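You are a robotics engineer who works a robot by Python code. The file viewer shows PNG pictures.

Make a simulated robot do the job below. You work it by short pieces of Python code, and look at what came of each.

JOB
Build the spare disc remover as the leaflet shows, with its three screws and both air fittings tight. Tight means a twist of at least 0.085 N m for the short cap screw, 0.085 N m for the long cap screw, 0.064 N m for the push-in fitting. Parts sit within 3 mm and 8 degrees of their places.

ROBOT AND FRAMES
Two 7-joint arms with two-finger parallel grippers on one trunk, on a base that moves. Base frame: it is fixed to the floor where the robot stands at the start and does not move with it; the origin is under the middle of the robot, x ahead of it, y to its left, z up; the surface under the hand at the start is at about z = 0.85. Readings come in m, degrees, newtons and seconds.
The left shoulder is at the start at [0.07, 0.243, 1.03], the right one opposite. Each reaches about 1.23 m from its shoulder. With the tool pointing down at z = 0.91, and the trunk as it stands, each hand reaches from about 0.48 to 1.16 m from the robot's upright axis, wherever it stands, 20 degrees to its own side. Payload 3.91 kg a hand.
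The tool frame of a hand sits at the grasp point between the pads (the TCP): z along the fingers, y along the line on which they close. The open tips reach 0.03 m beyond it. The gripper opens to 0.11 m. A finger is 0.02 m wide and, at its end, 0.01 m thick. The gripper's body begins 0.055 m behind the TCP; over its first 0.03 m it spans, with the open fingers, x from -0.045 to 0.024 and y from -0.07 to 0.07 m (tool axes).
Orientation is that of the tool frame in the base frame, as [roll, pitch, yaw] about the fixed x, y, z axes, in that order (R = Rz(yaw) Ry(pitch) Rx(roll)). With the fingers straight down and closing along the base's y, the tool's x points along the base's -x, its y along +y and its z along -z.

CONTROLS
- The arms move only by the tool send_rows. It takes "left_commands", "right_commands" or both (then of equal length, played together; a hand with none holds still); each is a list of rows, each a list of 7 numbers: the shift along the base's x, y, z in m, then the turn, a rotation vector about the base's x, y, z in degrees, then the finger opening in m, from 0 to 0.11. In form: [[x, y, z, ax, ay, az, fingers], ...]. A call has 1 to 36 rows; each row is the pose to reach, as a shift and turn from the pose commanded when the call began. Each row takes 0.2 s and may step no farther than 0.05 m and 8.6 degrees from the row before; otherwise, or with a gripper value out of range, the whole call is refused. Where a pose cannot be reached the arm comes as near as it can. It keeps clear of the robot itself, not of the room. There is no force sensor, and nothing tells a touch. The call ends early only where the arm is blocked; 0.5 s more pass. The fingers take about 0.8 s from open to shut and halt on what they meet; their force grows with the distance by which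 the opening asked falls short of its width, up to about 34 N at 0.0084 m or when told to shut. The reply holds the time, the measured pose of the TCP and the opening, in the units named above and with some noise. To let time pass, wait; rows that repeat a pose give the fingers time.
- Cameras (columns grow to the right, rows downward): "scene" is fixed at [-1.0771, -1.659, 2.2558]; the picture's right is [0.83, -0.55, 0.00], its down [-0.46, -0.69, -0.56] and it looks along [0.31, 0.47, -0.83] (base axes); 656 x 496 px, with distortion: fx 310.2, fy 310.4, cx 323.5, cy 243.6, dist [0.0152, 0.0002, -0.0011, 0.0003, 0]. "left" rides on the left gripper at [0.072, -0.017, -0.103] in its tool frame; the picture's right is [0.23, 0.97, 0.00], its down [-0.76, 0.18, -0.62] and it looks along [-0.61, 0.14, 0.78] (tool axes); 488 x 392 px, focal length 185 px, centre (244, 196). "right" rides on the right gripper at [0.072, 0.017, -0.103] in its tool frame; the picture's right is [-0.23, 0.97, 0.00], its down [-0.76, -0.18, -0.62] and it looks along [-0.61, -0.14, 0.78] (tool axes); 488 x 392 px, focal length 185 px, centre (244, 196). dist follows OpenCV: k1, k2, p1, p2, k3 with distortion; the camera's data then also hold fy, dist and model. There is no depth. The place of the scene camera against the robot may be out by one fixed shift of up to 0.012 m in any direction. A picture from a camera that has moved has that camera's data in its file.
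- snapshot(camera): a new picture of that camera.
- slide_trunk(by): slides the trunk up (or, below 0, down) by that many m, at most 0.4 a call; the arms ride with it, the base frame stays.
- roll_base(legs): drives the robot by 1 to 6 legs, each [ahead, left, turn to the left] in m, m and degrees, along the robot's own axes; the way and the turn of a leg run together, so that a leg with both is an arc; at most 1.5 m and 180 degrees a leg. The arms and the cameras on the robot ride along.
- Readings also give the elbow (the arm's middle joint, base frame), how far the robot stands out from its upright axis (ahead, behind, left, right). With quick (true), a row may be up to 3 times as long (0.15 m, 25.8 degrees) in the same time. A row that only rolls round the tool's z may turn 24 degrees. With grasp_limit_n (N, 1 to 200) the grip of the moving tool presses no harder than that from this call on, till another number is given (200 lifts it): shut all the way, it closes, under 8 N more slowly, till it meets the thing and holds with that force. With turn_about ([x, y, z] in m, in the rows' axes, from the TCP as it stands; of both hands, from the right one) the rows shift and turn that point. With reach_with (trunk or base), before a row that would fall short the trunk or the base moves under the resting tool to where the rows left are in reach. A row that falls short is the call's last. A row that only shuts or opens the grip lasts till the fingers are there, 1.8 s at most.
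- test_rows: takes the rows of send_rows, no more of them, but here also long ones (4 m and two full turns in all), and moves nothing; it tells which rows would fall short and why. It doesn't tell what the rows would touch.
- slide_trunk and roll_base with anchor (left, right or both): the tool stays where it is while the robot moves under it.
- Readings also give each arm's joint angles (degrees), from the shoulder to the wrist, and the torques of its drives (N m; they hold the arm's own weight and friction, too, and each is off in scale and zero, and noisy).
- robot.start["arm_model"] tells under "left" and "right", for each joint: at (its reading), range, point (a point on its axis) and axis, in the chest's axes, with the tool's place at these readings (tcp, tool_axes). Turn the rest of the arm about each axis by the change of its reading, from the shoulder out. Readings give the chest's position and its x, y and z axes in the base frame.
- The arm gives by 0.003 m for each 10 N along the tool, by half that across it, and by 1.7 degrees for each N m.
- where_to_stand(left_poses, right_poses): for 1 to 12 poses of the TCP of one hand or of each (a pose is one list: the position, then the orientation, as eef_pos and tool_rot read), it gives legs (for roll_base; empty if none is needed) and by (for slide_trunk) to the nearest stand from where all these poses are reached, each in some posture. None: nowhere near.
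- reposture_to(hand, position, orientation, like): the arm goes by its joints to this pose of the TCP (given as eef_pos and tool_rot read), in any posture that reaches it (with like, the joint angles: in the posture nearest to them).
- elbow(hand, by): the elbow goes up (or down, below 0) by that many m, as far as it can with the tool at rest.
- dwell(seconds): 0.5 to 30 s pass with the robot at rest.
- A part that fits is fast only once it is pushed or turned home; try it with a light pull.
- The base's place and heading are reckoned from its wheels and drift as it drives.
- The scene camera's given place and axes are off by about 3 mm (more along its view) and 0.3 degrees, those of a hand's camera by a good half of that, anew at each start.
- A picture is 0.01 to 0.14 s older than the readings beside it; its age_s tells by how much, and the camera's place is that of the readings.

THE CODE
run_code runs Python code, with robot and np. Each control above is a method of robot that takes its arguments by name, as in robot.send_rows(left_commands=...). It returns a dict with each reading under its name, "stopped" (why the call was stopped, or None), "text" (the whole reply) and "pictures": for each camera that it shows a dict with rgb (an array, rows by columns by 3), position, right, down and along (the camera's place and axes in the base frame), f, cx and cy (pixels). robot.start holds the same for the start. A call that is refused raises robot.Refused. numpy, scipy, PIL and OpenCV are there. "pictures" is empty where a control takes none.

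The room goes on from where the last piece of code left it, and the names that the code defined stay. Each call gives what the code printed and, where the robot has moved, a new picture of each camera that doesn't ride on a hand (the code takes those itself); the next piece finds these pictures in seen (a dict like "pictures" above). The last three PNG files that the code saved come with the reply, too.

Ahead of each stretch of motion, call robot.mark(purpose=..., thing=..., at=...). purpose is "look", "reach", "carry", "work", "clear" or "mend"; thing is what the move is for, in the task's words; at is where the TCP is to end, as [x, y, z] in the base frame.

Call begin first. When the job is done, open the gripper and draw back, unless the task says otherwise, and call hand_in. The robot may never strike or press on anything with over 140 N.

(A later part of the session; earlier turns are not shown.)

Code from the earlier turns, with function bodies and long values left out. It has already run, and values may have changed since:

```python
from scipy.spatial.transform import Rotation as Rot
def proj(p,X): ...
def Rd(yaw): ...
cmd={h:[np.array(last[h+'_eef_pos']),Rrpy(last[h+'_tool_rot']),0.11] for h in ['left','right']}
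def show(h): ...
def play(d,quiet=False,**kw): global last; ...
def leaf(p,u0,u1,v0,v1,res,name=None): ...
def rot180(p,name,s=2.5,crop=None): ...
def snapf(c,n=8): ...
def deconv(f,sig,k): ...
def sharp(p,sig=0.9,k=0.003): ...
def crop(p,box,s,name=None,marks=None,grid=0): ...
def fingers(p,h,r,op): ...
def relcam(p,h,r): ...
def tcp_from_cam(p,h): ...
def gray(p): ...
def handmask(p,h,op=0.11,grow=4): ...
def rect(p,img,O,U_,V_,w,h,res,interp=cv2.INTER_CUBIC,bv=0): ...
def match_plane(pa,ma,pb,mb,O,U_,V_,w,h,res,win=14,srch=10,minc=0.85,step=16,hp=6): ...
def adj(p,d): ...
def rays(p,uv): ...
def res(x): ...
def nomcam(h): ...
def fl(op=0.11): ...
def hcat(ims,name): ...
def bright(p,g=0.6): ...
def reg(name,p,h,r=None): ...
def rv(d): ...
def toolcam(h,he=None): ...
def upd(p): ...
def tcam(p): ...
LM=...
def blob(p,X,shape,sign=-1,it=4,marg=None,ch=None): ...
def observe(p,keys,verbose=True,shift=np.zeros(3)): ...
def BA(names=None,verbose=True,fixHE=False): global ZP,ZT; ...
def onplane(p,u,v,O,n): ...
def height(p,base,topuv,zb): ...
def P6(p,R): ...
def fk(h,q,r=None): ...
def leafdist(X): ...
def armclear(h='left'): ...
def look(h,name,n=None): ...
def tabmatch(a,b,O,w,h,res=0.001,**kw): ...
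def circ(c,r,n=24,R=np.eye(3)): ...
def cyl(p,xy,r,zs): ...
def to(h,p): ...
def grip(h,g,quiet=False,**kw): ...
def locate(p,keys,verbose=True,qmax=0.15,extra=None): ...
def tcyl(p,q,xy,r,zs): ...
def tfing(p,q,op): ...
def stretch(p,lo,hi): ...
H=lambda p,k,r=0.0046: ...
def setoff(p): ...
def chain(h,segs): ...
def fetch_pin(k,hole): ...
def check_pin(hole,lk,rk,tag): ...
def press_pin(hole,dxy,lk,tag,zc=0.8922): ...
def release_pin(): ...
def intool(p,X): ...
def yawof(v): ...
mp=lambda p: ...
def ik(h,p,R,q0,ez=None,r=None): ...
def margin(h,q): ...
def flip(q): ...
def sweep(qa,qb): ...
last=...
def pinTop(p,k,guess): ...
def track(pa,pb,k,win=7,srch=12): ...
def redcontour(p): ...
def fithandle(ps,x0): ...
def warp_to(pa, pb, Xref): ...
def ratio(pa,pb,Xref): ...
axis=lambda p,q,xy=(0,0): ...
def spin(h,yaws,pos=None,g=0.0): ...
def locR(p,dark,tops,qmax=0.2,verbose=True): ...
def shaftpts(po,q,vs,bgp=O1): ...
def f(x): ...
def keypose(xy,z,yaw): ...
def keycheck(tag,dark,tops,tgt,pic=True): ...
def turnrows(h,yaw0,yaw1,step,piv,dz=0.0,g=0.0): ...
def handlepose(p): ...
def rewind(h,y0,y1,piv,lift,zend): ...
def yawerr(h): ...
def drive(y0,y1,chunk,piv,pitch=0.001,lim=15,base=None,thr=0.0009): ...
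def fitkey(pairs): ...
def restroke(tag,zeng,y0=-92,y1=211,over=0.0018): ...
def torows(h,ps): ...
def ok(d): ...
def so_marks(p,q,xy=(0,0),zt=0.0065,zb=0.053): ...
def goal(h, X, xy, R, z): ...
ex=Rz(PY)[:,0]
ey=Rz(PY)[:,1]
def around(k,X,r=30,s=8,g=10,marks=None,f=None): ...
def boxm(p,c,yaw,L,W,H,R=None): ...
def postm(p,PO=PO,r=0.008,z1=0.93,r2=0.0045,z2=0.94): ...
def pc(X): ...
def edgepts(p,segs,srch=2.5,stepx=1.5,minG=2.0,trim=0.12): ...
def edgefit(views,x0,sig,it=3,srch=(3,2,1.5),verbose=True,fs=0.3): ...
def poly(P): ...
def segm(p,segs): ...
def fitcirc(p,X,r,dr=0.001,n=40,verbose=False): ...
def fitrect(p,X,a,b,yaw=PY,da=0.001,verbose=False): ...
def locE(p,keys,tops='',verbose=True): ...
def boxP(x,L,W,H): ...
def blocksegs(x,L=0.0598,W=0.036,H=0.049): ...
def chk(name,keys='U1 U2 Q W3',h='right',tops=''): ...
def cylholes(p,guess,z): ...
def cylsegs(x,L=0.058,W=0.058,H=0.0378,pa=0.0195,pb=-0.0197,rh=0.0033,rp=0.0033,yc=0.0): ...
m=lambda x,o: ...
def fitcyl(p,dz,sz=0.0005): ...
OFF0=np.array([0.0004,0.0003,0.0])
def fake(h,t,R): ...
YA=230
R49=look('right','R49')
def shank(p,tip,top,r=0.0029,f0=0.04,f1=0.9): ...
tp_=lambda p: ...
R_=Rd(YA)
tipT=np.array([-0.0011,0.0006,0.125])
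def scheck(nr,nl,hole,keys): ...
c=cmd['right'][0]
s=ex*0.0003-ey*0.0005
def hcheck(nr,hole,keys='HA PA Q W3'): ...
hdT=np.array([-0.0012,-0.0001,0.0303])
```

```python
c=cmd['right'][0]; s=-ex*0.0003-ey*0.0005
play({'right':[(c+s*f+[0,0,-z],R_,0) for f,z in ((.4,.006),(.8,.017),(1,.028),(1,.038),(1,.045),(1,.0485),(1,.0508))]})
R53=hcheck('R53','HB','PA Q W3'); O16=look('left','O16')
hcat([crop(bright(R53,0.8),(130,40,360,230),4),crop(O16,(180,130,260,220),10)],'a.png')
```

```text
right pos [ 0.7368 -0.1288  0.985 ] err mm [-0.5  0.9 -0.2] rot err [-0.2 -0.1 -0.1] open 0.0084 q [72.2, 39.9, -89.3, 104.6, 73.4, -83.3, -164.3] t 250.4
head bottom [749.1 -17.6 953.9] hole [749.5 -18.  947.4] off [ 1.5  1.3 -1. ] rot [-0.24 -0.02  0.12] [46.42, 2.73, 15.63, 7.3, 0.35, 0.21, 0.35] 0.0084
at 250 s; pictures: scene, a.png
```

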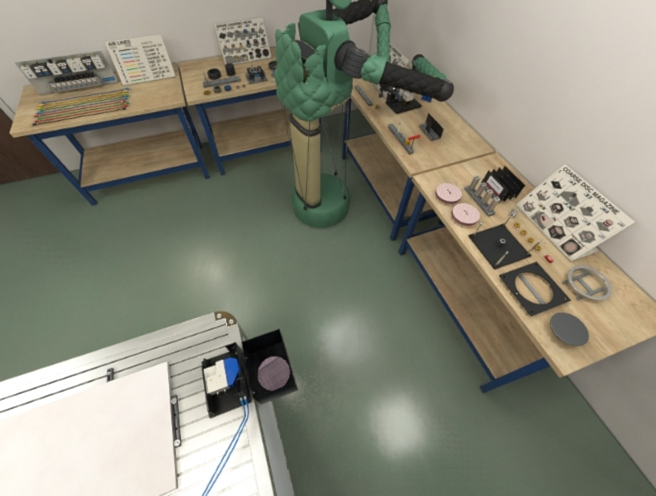

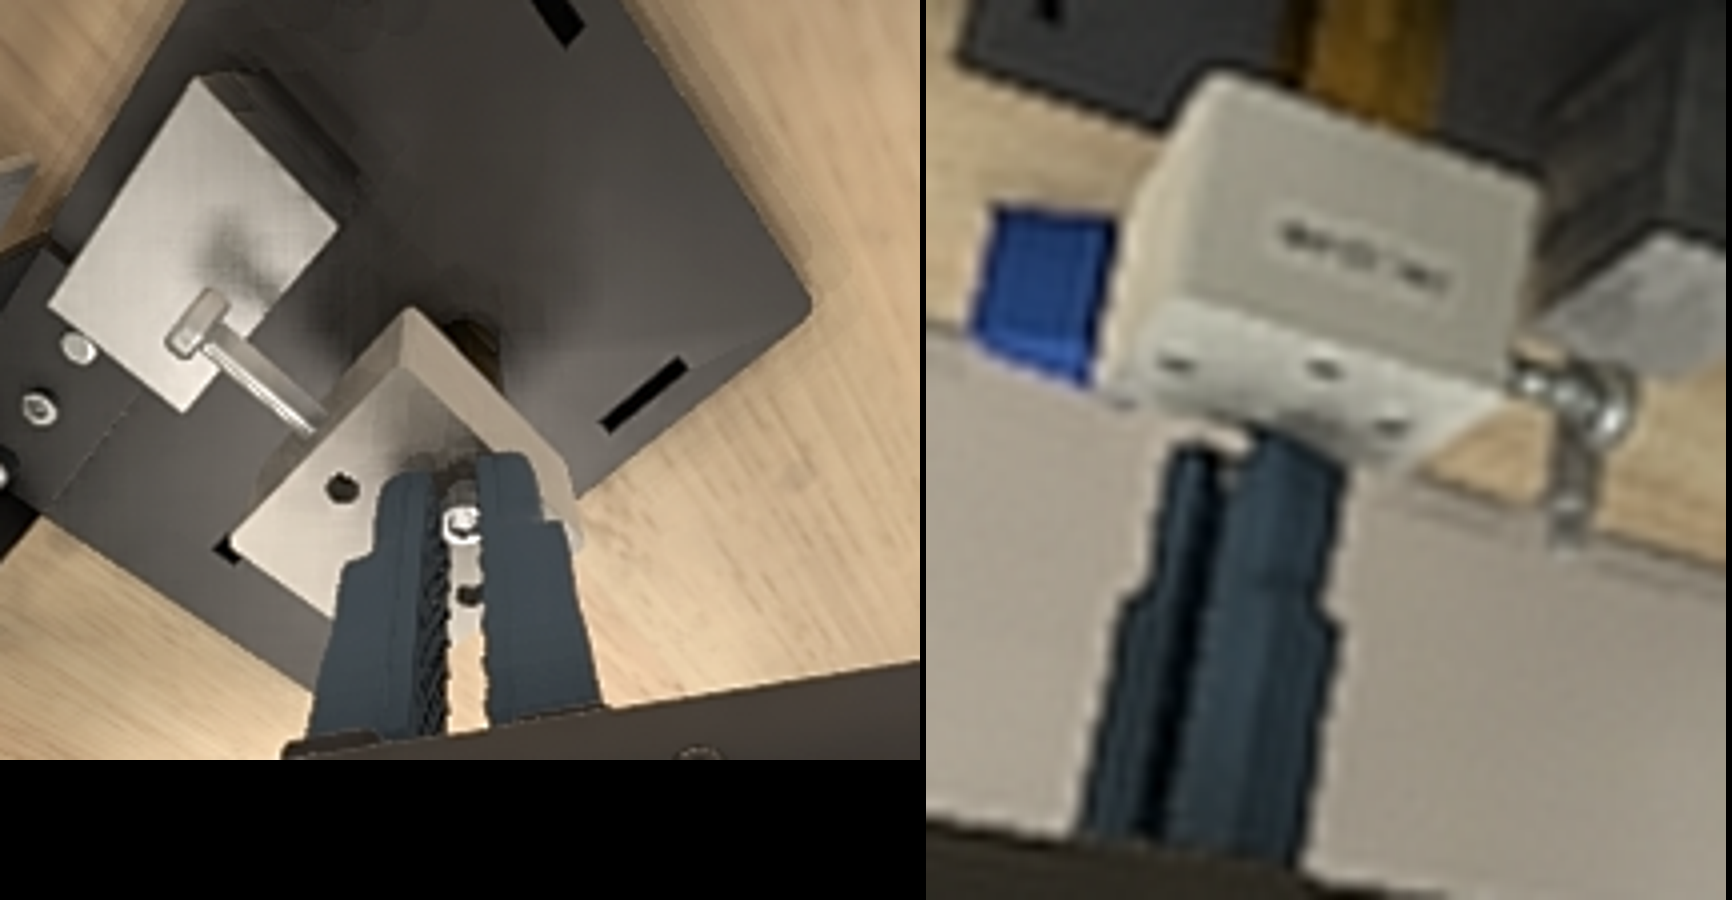

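```python
c=cmd['right'][0]
play({'right':[(c+[0,0,-z],R_,0) for z in (0.002,0.0037)]})
R54=hcheck('R54','HB','PA W1 W3')
```

```text
right pos [ 0.7382 -0.1297  0.9816] err mm [ 0.9 -0.   0.1] rot err [-0.2  0.1 -0.1] open 0.0085 q [72.0, 39.8, -89.4, 104.3, 73.2, -83.1, -164.4] t 251.3
head bottom [749.3 -18.  950.4] hole [749.5 -18.  947.4] off [ 1.8  0.8 -0.8] rot [-0.18  0.14 -0.09] [46.56, 0.83, 16.64, 7.19, 0.79, 0.59, 0.5] 0.0085
at 251 s; pictures: scene
```

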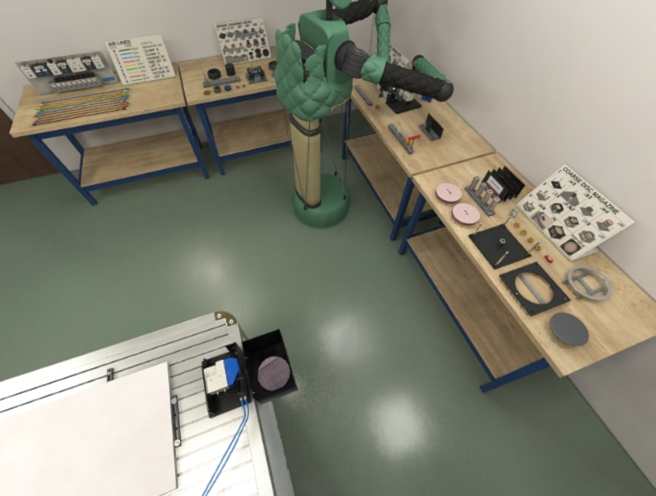

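```python
c=cmd['right'][0]
play({'right':[(c+[0,0,-0.002],R_,0)]})
R55=hcheck('R55','HB','PA W1 W3')
hcat([crop(q,(225,145,265,190),14) for q in (R49,R54,R55)],'a.png')
```

```text
right pos [ 0.7382 -0.1297  0.9816] err mm [ 0.9 -0.   2.1] rot err [-0.1 -0.  -0.1] open 0.0084 q [72.0, 39.8, -89.3, 104.3, 73.2, -83.1, -164.5] t 251.6
head bottom [749.2 -18.1 950.2] hole [749.5 -18.  947.4] off [1.6 0.7 1. ] rot [-0.13  0.09 -0.11] [43.65, 4.37, 13.82, 5.79, 0.27, 0.03, 0.42] 0.0084
at 252 s; pictures: scene, a.png
```

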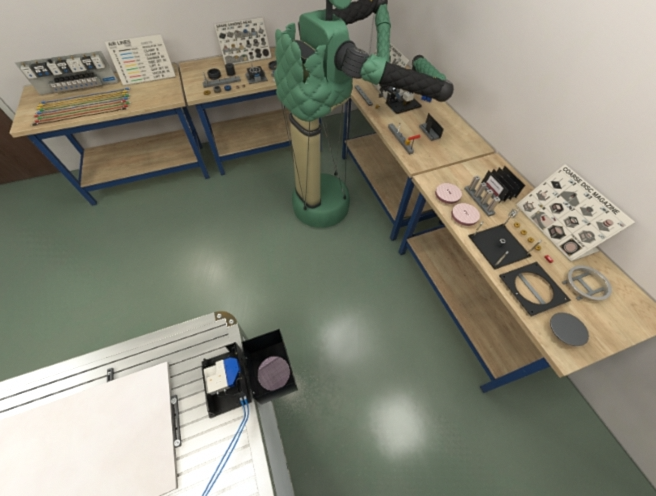

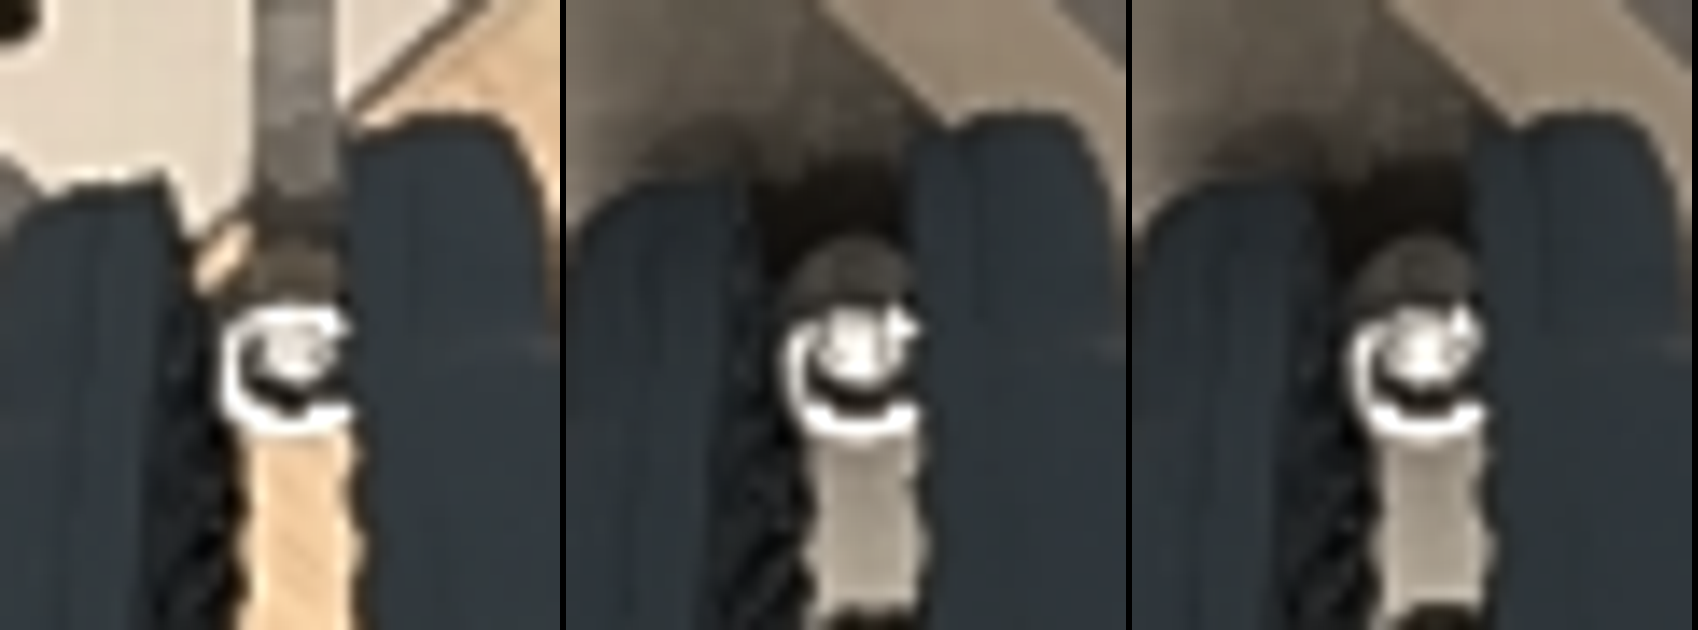

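```python
s_=robot.snapshot(camera='right'); print([k for k in s_.keys()])
piv=np.array([0.0002,0.0001,0]); YB=-100
robot.mark(purpose='work',thing='long cap screw',at=[*map(float,LM['HB'][:2]),0.98])
play(ok({'right':turnrows('right',YA,YB,22,piv,-0.0005)}))
R56=hcheck('R56','HB','PA W1 W3 W2'); O17=look('left','O17')
hcat([crop(bright(R56,0.8),(130,40,360,230),4),crop(O17,(180,130,260,220),10)],'a.png')
```

```text
['stopped', 'text', 'taken', 'pictures']
right pos [ 0.7372 -0.1309  0.9794] err mm [-0.2 -1.1  0.4] rot err [-0.1  0.2  0.3] open 0.0084 q [43.1, 31.1, -50.4, 104.1, 53.0, -106.9, 152.8] t 255.0
head bottom [749.6 -17.5 950.9] hole [749.5 -18.  947.4] off [1.9 1.6 2.2] rot [-0.16  0.87  0.21] [41.74, 5.63, 10.49, 10.04, 0.15, 0.73, 0.41] 0.0084
at 255 s; pictures: scene, a.png
```

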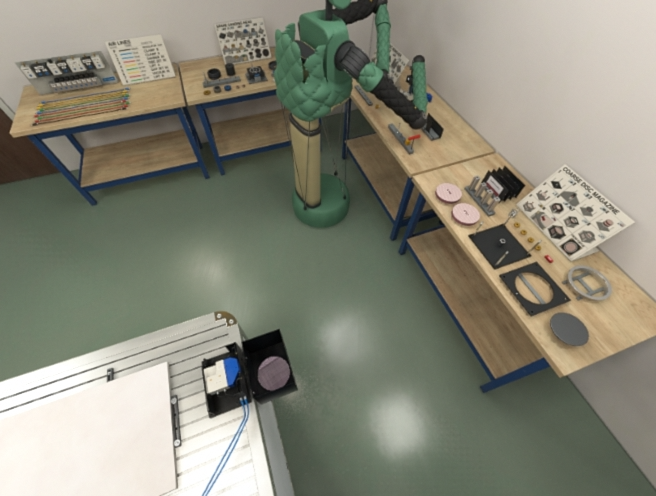

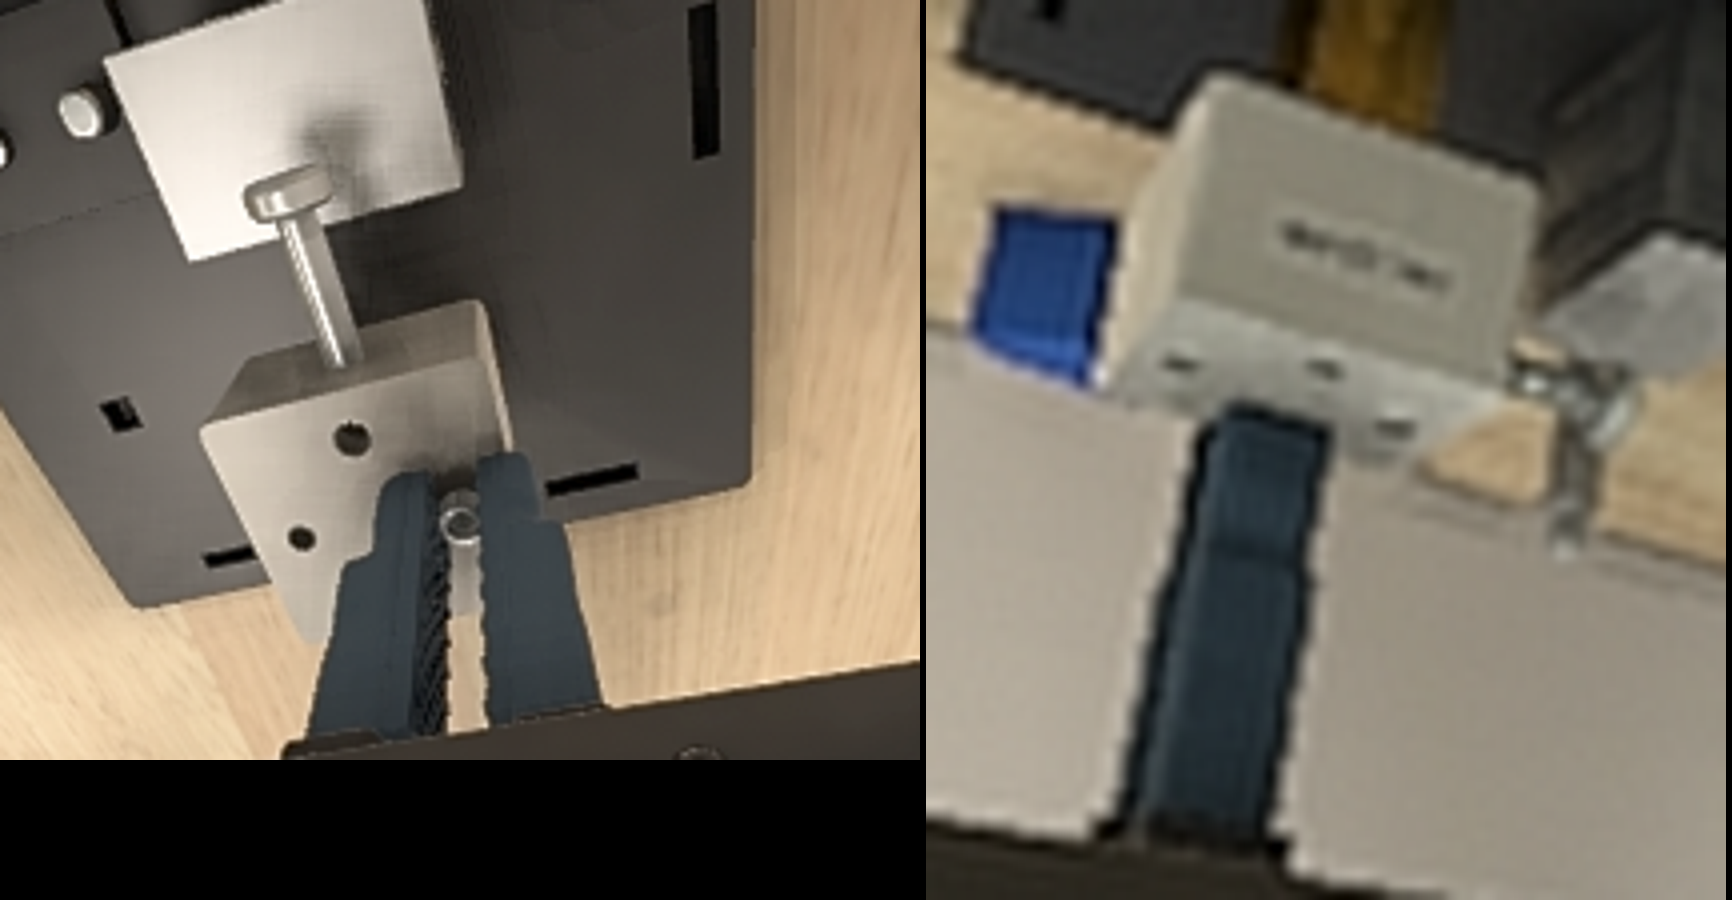

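```python
print(last['right_elbow']); print(np.round(fk('right',last['right_joint angles'])[0],3)); print(last["right joints allow a turn about the tool's z of"])
R56['d']=np.zeros(6); upd(R56); locE(R56,'HA PA Q W3'); print(pc(R56['t']+R56['R']@hdT), np.round((R56['t']-cmd['right'][0])*1000,1), np.degrees(Rot.from_matrix(R56['R']@cmd['right'][1].T).as_rotvec()))
hcat([crop(bright(q),(225,145,265,190),14) for q in (R55,R56)],'a.png')
```

```text
[0.415, -0.4977, 1.0535]
[[ 0.073 -0.158  1.385]
 [ 0.073 -0.244  1.385]
 [ 0.168 -0.328  1.284]
 [ 0.416 -0.499  1.053]
 [ 0.536 -0.39   1.078]
 [ 0.73  -0.13   1.178]
 [ 0.73  -0.13   1.123]
 [ 0.731 -0.13   0.988]]
[30.0, -330.0]
R56 d [ 1.3   1.59  0.28 -0.06  0.31  0.1 ] t [ 738.8 -128.7  979.9] {'HA': 0.17, 'PA': 0.17, 'Q': 0.65, 'W3': 0.03}
[749.4 -18.1 949.6] [1.5 1.  0.9] [-0.03160786  0.52757231  0.3885924 ]
at 255 s; pictures: a.png
```

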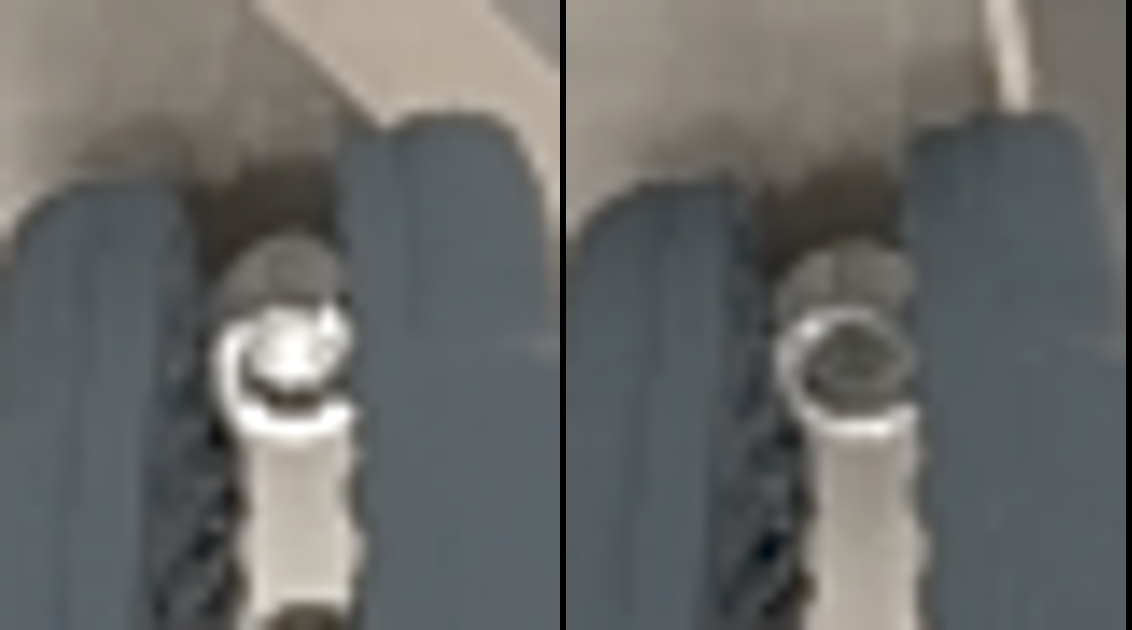

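```python
Sc=snapf('scene',16); 
hcat([crop(Sc,(360,50,480,180),8,marks=[proj(Sc,[0.3707,-0.5554,0.968]),proj(Sc,last['right_elbow']),proj(Sc,LM['LS2'])]),crop(O17,(0,0,200,260),4,marks=[proj(O17,LM['LS2'])])],'a.png')
for yw in (-100,-80,-60,-30,0):
    print(yw, ik('right',cmd['right'][0],Rd(yw),np.array([64,40,-83,105,68,-85,-16+81.4-yw]),ez=1.17)[0].round(0))
```

```text
-100 [ 60.  38. -74. 103.  67. -92. 161.]
-80 [ 60.  38. -74. 103.  67. -92. 141.]
-60 [ 60.  38. -74. 103.  67. -92. 121.]
-30 [ 60.  38. -74. 103.  67. -92.  91.]
0 [ 60.  38. -74. 103.  67. -92.  61.]
at 255 s; pictures: a.png
```

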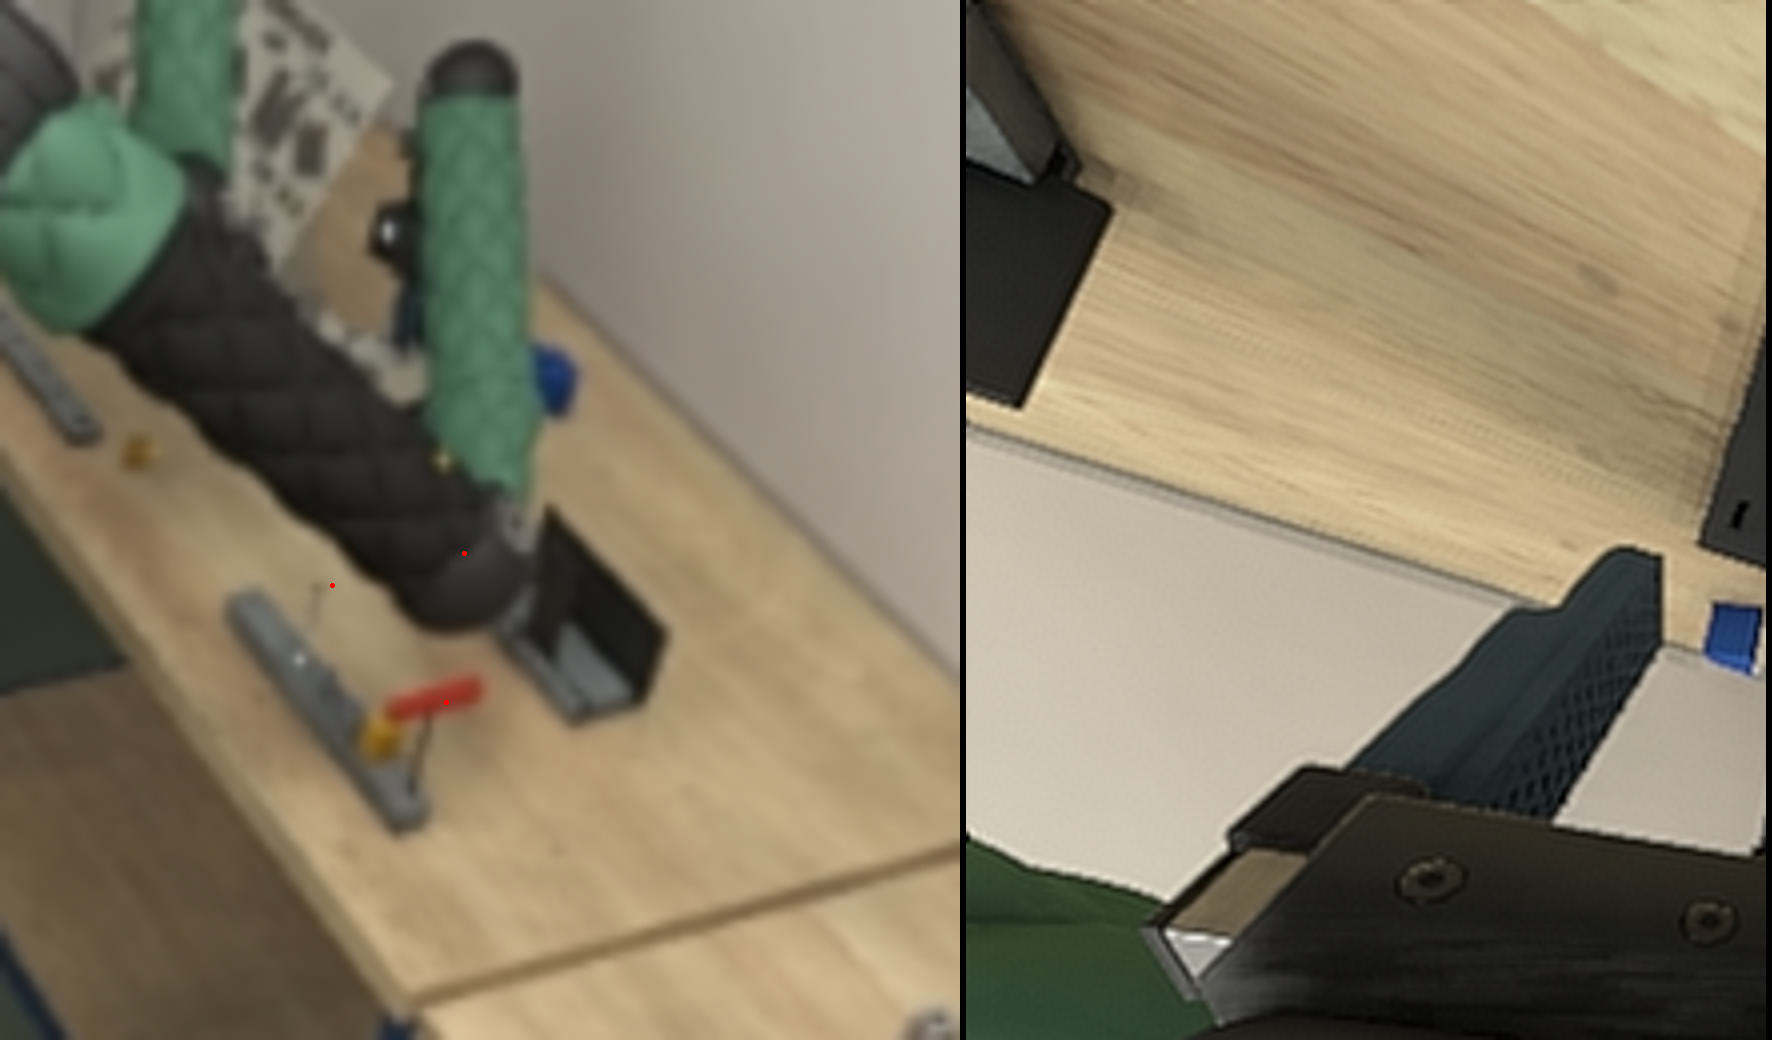

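```python
def stroke(ya,yb,z,dz,go_=0.02,piv=np.zeros(3),xy=None,step=22,ycur=None):
    c,Rc,_=cmd['right']; xy=c[:2] if xy is None else xy
    play({'right':[(c,Rc,go_)]},quiet=True)
    n=int(np.ceil(abs(ya-ycur)/23.5)); p1=np.r_[xy,z]
    rows=[(c+(p1-c)*min(1,i/4),Rd(ycur+(ya-ycur)*i/n),go_) for i in range(1,n+1)]
    play({'right':rows+[(p1,Rd(ya),0.0)]},quiet=True); e=last['right_elbow']; q7=last['right_joint angles'][6]; op=last['right_opening']
    play({'right':turnrows('right',ya,yb,step,piv,dz)},quiet=True)
    print('regrip: elbow z %.3f q7 %.0f open %.4f | end: elbow z %.3f q7 %.0f open %.4f yawerr %.2f tq7 %.2f tq1 %.1f dz %.1f t %.0f'%(e[2],q7,op,last['right_elbow'][2],last['right_joint angles'][6],last['right_opening'],yawerr('right'),last['right_joint torques'][6],last['right_joint torques'][0],(last['right_eef_pos'][2]-cmd['right'][0][2])*1000,last['clock']))
    return yb
print(cmd['right'][0])
yc=stroke(228,-66,0.9798,-0.0006,ycur=-100)
R57=hcheck('R57','HB','HA PA Q W3')
hcat([crop(bright(q),(225,145,265,190),14) for q in (R56,R57)]+[crop(bright(R57,0.8),(130,40,360,230),3)],'a.png')
```

```text
[ 0.73736895 -0.12977845  0.979     ]
regrip: elbow z 1.254 q7 -163 open 0.0089 | end: elbow z 1.085 q7 122 open 0.0088 yawerr 0.20 tq7 0.50 tq1 41.7 dz -0.1 t 263
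head bottom [749.5 -17.8 949.6] hole [749.5 -18.  947.4] off [0.9 1.4 0.7] rot [-0.28  0.5   0.14] [41.71, 8.92, 12.59, 8.75, 0.28, 0.01, 0.5] 0.0088
at 263 s; pictures: scene, a.png
```

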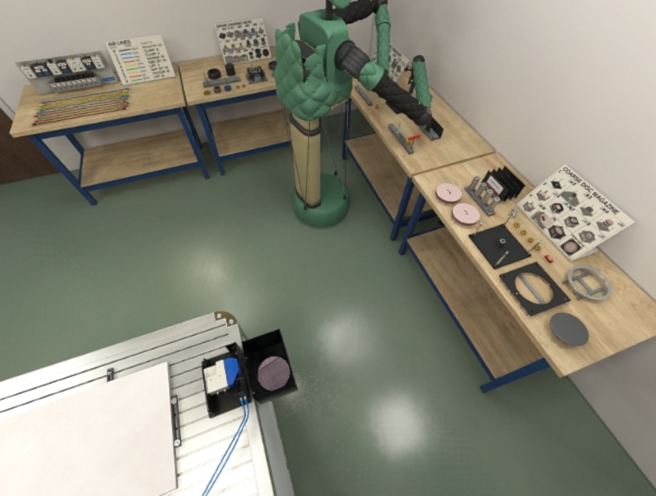

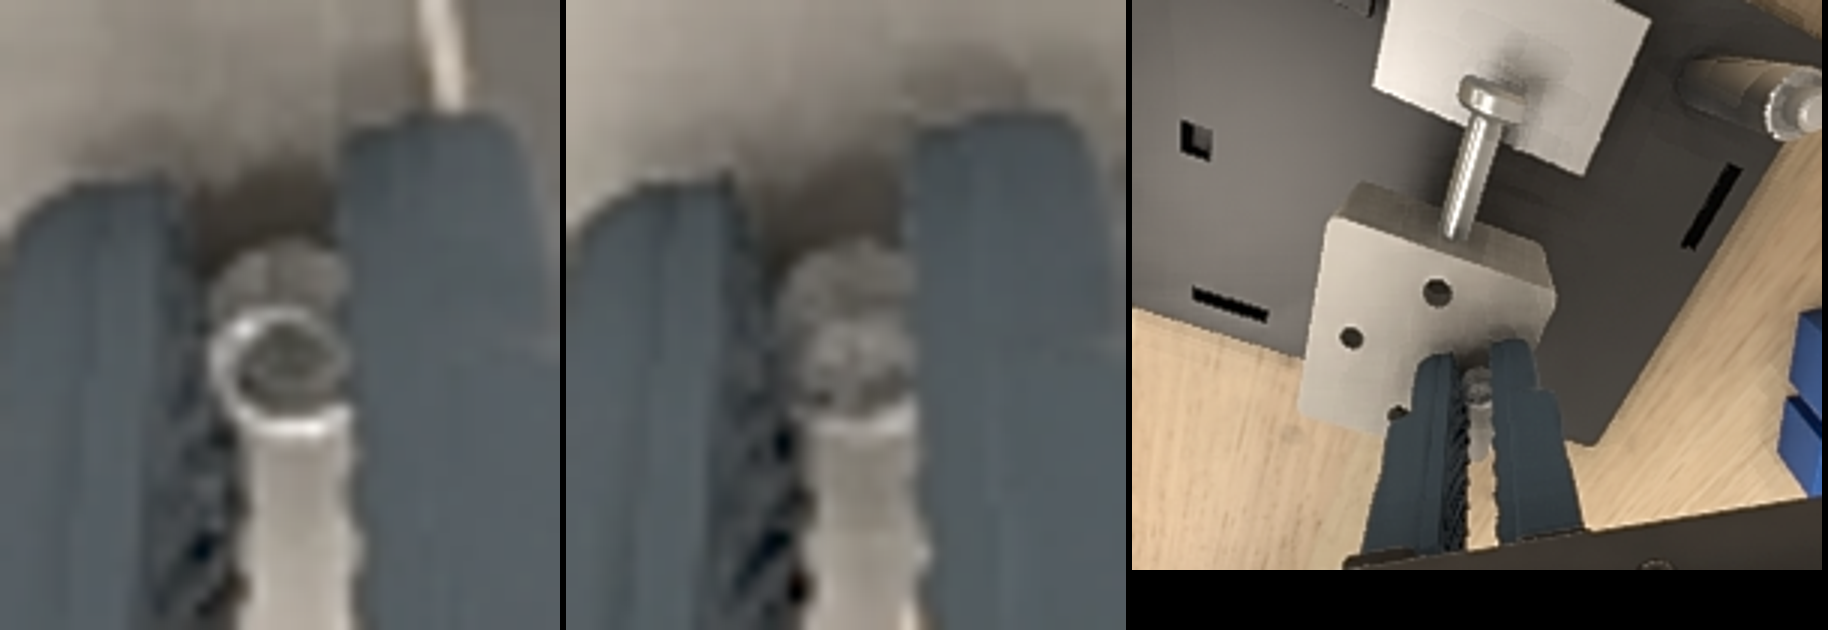

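```python
HP=[]
def headpic(hole,keys='HA PA Q W3'):
    p=look('right','Rh%d'%len(HP)); locE(p,keys,verbose=False); HP.append(p); return p
def headview(p,hole,zt,r=0.005):
    u,v=np.round(proj(p,np.r_[LM[hole][:2],0.952])).astype(int)
    return crop(bright(p,0.7),(u-13,v-15,u+13,v+15),15,marks=cyl(p,LM[hole],r,[zt,zt-0.006]))
def opn(g=0.02): c,Rc,_=cmd['right']; play({'right':[(c,Rc,g)]},quiet=True)
def stroke2(ycur,ya,yb,z,dz,xy=None,step=22,pic=None,keys='HA PA Q W3'):
    c,Rc,g=cmd['right']; xy=c[:2] if xy is None else xy
    n=int(np.ceil(abs(ya-ycur)/23.5)); p1=np.r_[xy,z]
    rows=[(c+(p1-c)*min(1,i/4),Rd(ycur+(ya-ycur)*i/n),g) for i in range(1,n+1)]
    play({'right':rows+[(p1,Rd(ya),0.0)]},quiet=True); e=last['right_elbow']; q7=last['right_joint angles'][6]; op=last['right_opening']
    play({'right':turnrows('right',ya,yb,step,np.zeros(3),dz)},quiet=True)
    print('regrip: elbow z %.3f q7 %.0f open %.4f | end: elbow z %.3f q7 %.0f open %.4f yawerr %.2f tq7 %.2f tq1 %.1f dz %.1f t %.0f'%(e[2],q7,op,last['right_elbow'][2],last['right_joint angles'][6],last['right_opening'],yawerr('right'),last['right_joint torques'][6],last['right_joint torques'][0],(last['right_eef_pos'][2]-cmd['right'][0][2])*1000,last['clock']))
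    return yb
opn(); print('open: tq7',last['right_joint torques'][6],yawerr('right')); headpic('HB')
yc=stroke2(-66,228,-66,0.9795,-0.001)
R58=hcheck('R58','HB','HA PA Q W3')
opn(); print('open: tq7',last['right_joint torques'][6],yawerr('right')); headpic('HB')
hcat([headview(p,'HB',0.9534) for p in HP],'a.png')
```

```text
open: tq7 0.35 -0.19999994923041572
regrip: elbow z 1.253 q7 -163 open 0.0082 | end: elbow z 1.084 q7 122 open 0.0082 yawerr -0.20 tq7 0.43 tq1 39.6 dz 0.6 t 270
head bottom [748.8 -18.2 949.6] hole [749.5 -18.  947.4] off [0.  1.1 1.4] rot [-0.26  0.27 -0.04] [39.62, 5.65, 10.29, 9.6, 0.43, 0.39, 0.43] 0.0082
open: tq7 0.28 -0.29999969538223836
at 271 s; pictures: scene, a.png
```

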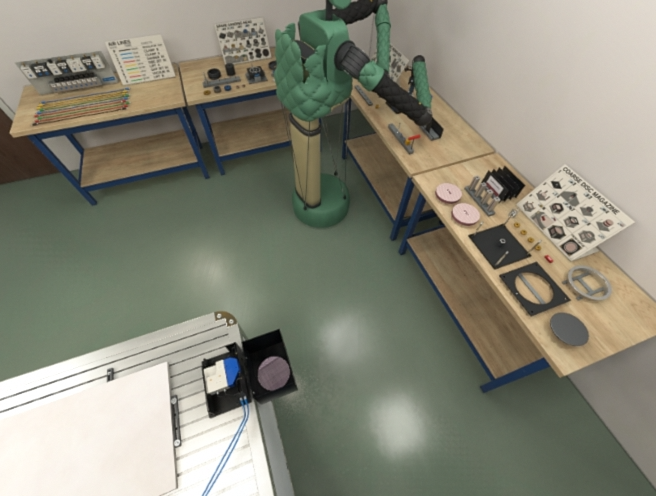

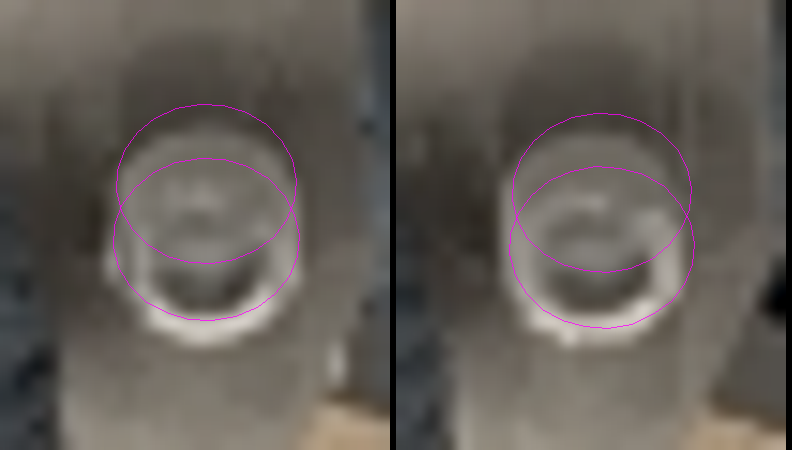

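```python
yc=stroke2(-66,228,-66,0.9795,-0.001)
R59=hcheck('R59','HB','HA PA Q W3')
opn(); print('open: tq7',last['right_joint torques'][6],yawerr('right'),last['right_joint torques'][0]); p=headpic('HB'); print(np.round((p['t']-cmd['right'][0])*1000,1))
hcat([headview(p,'HB',0.9534) for p in HP],'a.png')
```

```text
regrip: elbow z 1.254 q7 -163 open 0.0085 | end: elbow z 1.085 q7 122 open 0.0085 yawerr -0.30 tq7 0.57 tq1 39.7 dz 0.6 t 278
head bottom [748.8 -18.1 949.5] hole [749.5 -18.  947.4] off [0.  1.1 1.3] rot [-0.14  0.18 -0.21] [39.72, 7.14, 10.93, 9.57, 0.21, 0.54, 0.57] 0.0085
open: tq7 0.41 -0.29982508630289206 39.13
[0.8 1.7 1.6]
at 278 s; pictures: scene, a.png
```

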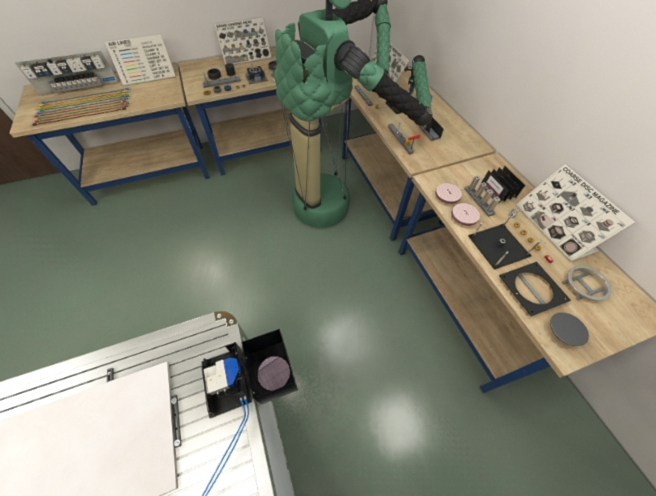

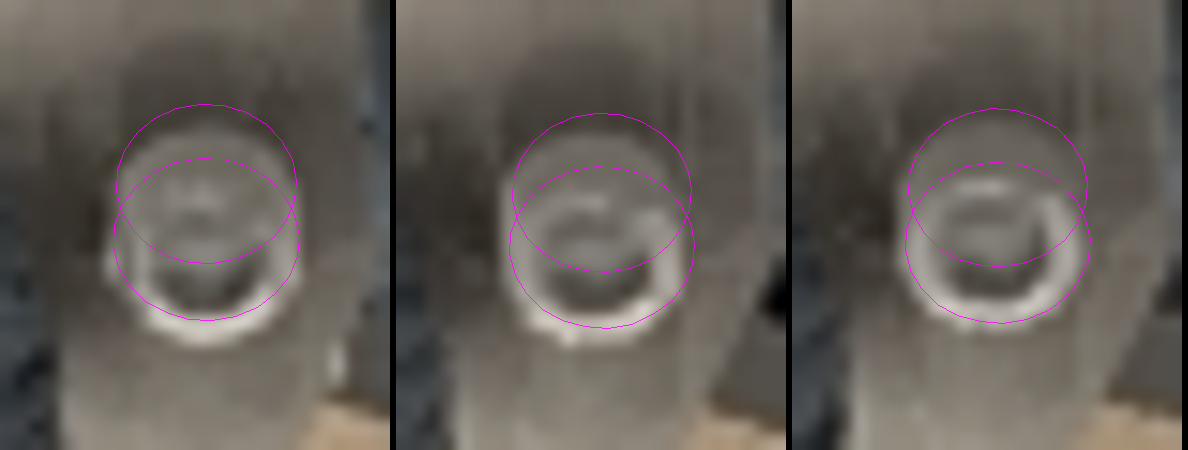

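```python
def tqs(n=3,h='right'):
    global last
    o=[]
    for i in range(n):
        last=robot.dwell(seconds=0.5); o.append((last[h+'_joint torques'][6],round(yawerr(h),2)))
    return o
yc=stroke2(-66,228,-66,0.9792,-0.0008)
R60=hcheck('R60','HB','HA PA Q W3')
print(tqs(3))
hcat([crop(bright(q),(225,145,265,190),14) for q in (R58,R59,R60)],'a.png')
```

```text
regrip: elbow z 1.253 q7 -163 open 0.0083 | end: elbow z 1.090 q7 123 open 0.0091 yawerr -0.20 tq7 0.45 tq1 40.5 dz 1.1 t 285
head bottom [749.6 -18.8 949.7] hole [749.5 -18.  947.4] off [0.8 0.3 1.6] rot [-0.06  0.35 -0.13] [40.54, 7.08, 11.71, 9.19, 0.77, -0.18, 0.45] 0.0091
[(0.45, np.float64(-0.2)), (0.56, np.float64(-0.2)), (0.36, np.float64(-0.3))]
at 286 s; pictures: scene, a.png
```

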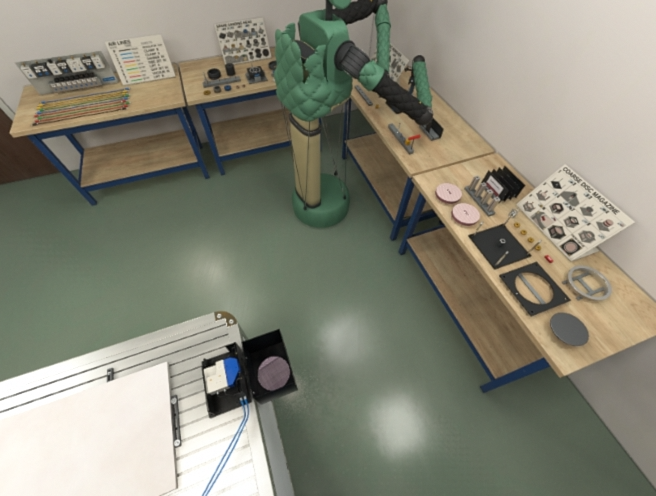

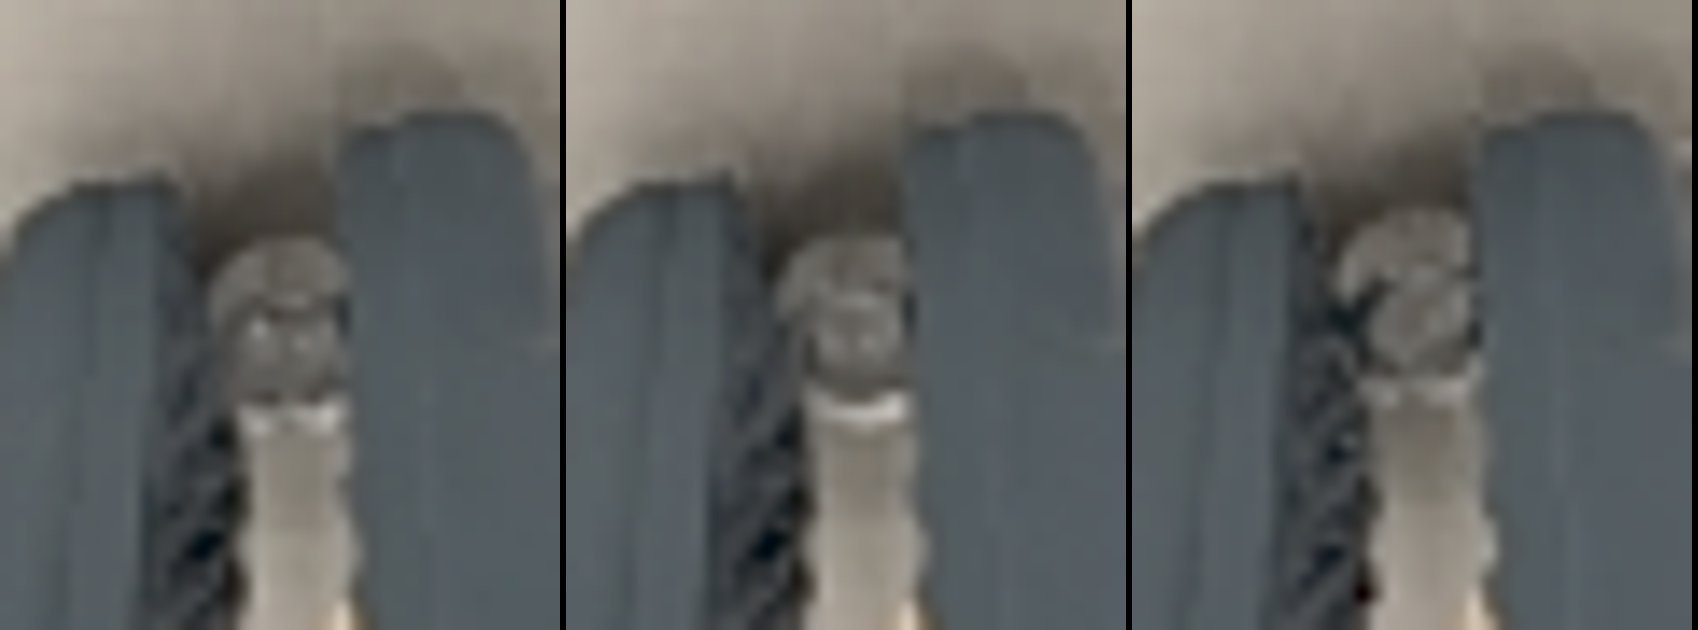

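```python
robot.mark(purpose='clear',thing='long cap screw',at=[*map(float,LM['HB'][:2]),1.0])
opn(0.022); p=headpic('HB'); c=cmd['right'][0]
tg=np.r_[LM['LS2'][:2],0.989]-OFF0
pr=chain('right',[([(c+[0,0,0.016],)],dict(v=0.016,ease=False)),
 ([(c+[-0.01,-0.04,0.04],Rd(-48),0.024),([0.69,-0.26,1.03],Rd(-15)),([0.58,-0.33,1.03],Rd(22)),(tg+[0.012,0.003,0.02],Rd(68)),(tg,Rd(72),0.024)],dict(v=0.04,w=8))])
robot.mark(purpose='reach',thing='second long cap screw',at=[*map(float,LM['LS2'][:2]),0.976])
play(ok({'right':pr})); print(last['right_elbow'])
R61=look('right','R61')
hcat([headview(p,'HB',0.9534) for p in HP[2:]]+[crop(R61,(205,100,290,190),10,marks=cyl(R61,LM['LS2'],0.005,[0.9515,0.9455])+cyl(R61,LM['LS2'],0.003,[0.876]))],'a.png')
```

```text
right pos [ 0.4173 -0.3695  0.9873] err mm [ 1.3 -0.1 -1.7] rot err [-0.  -0.1  0.2] open 0.0236 q [37.0, 81.9, -67.0, 141.8, 61.6, -77.5, -10.6] t 291.7
[0.151, -0.7706, 1.3074]
at 292 s; pictures: scene, a.png
```

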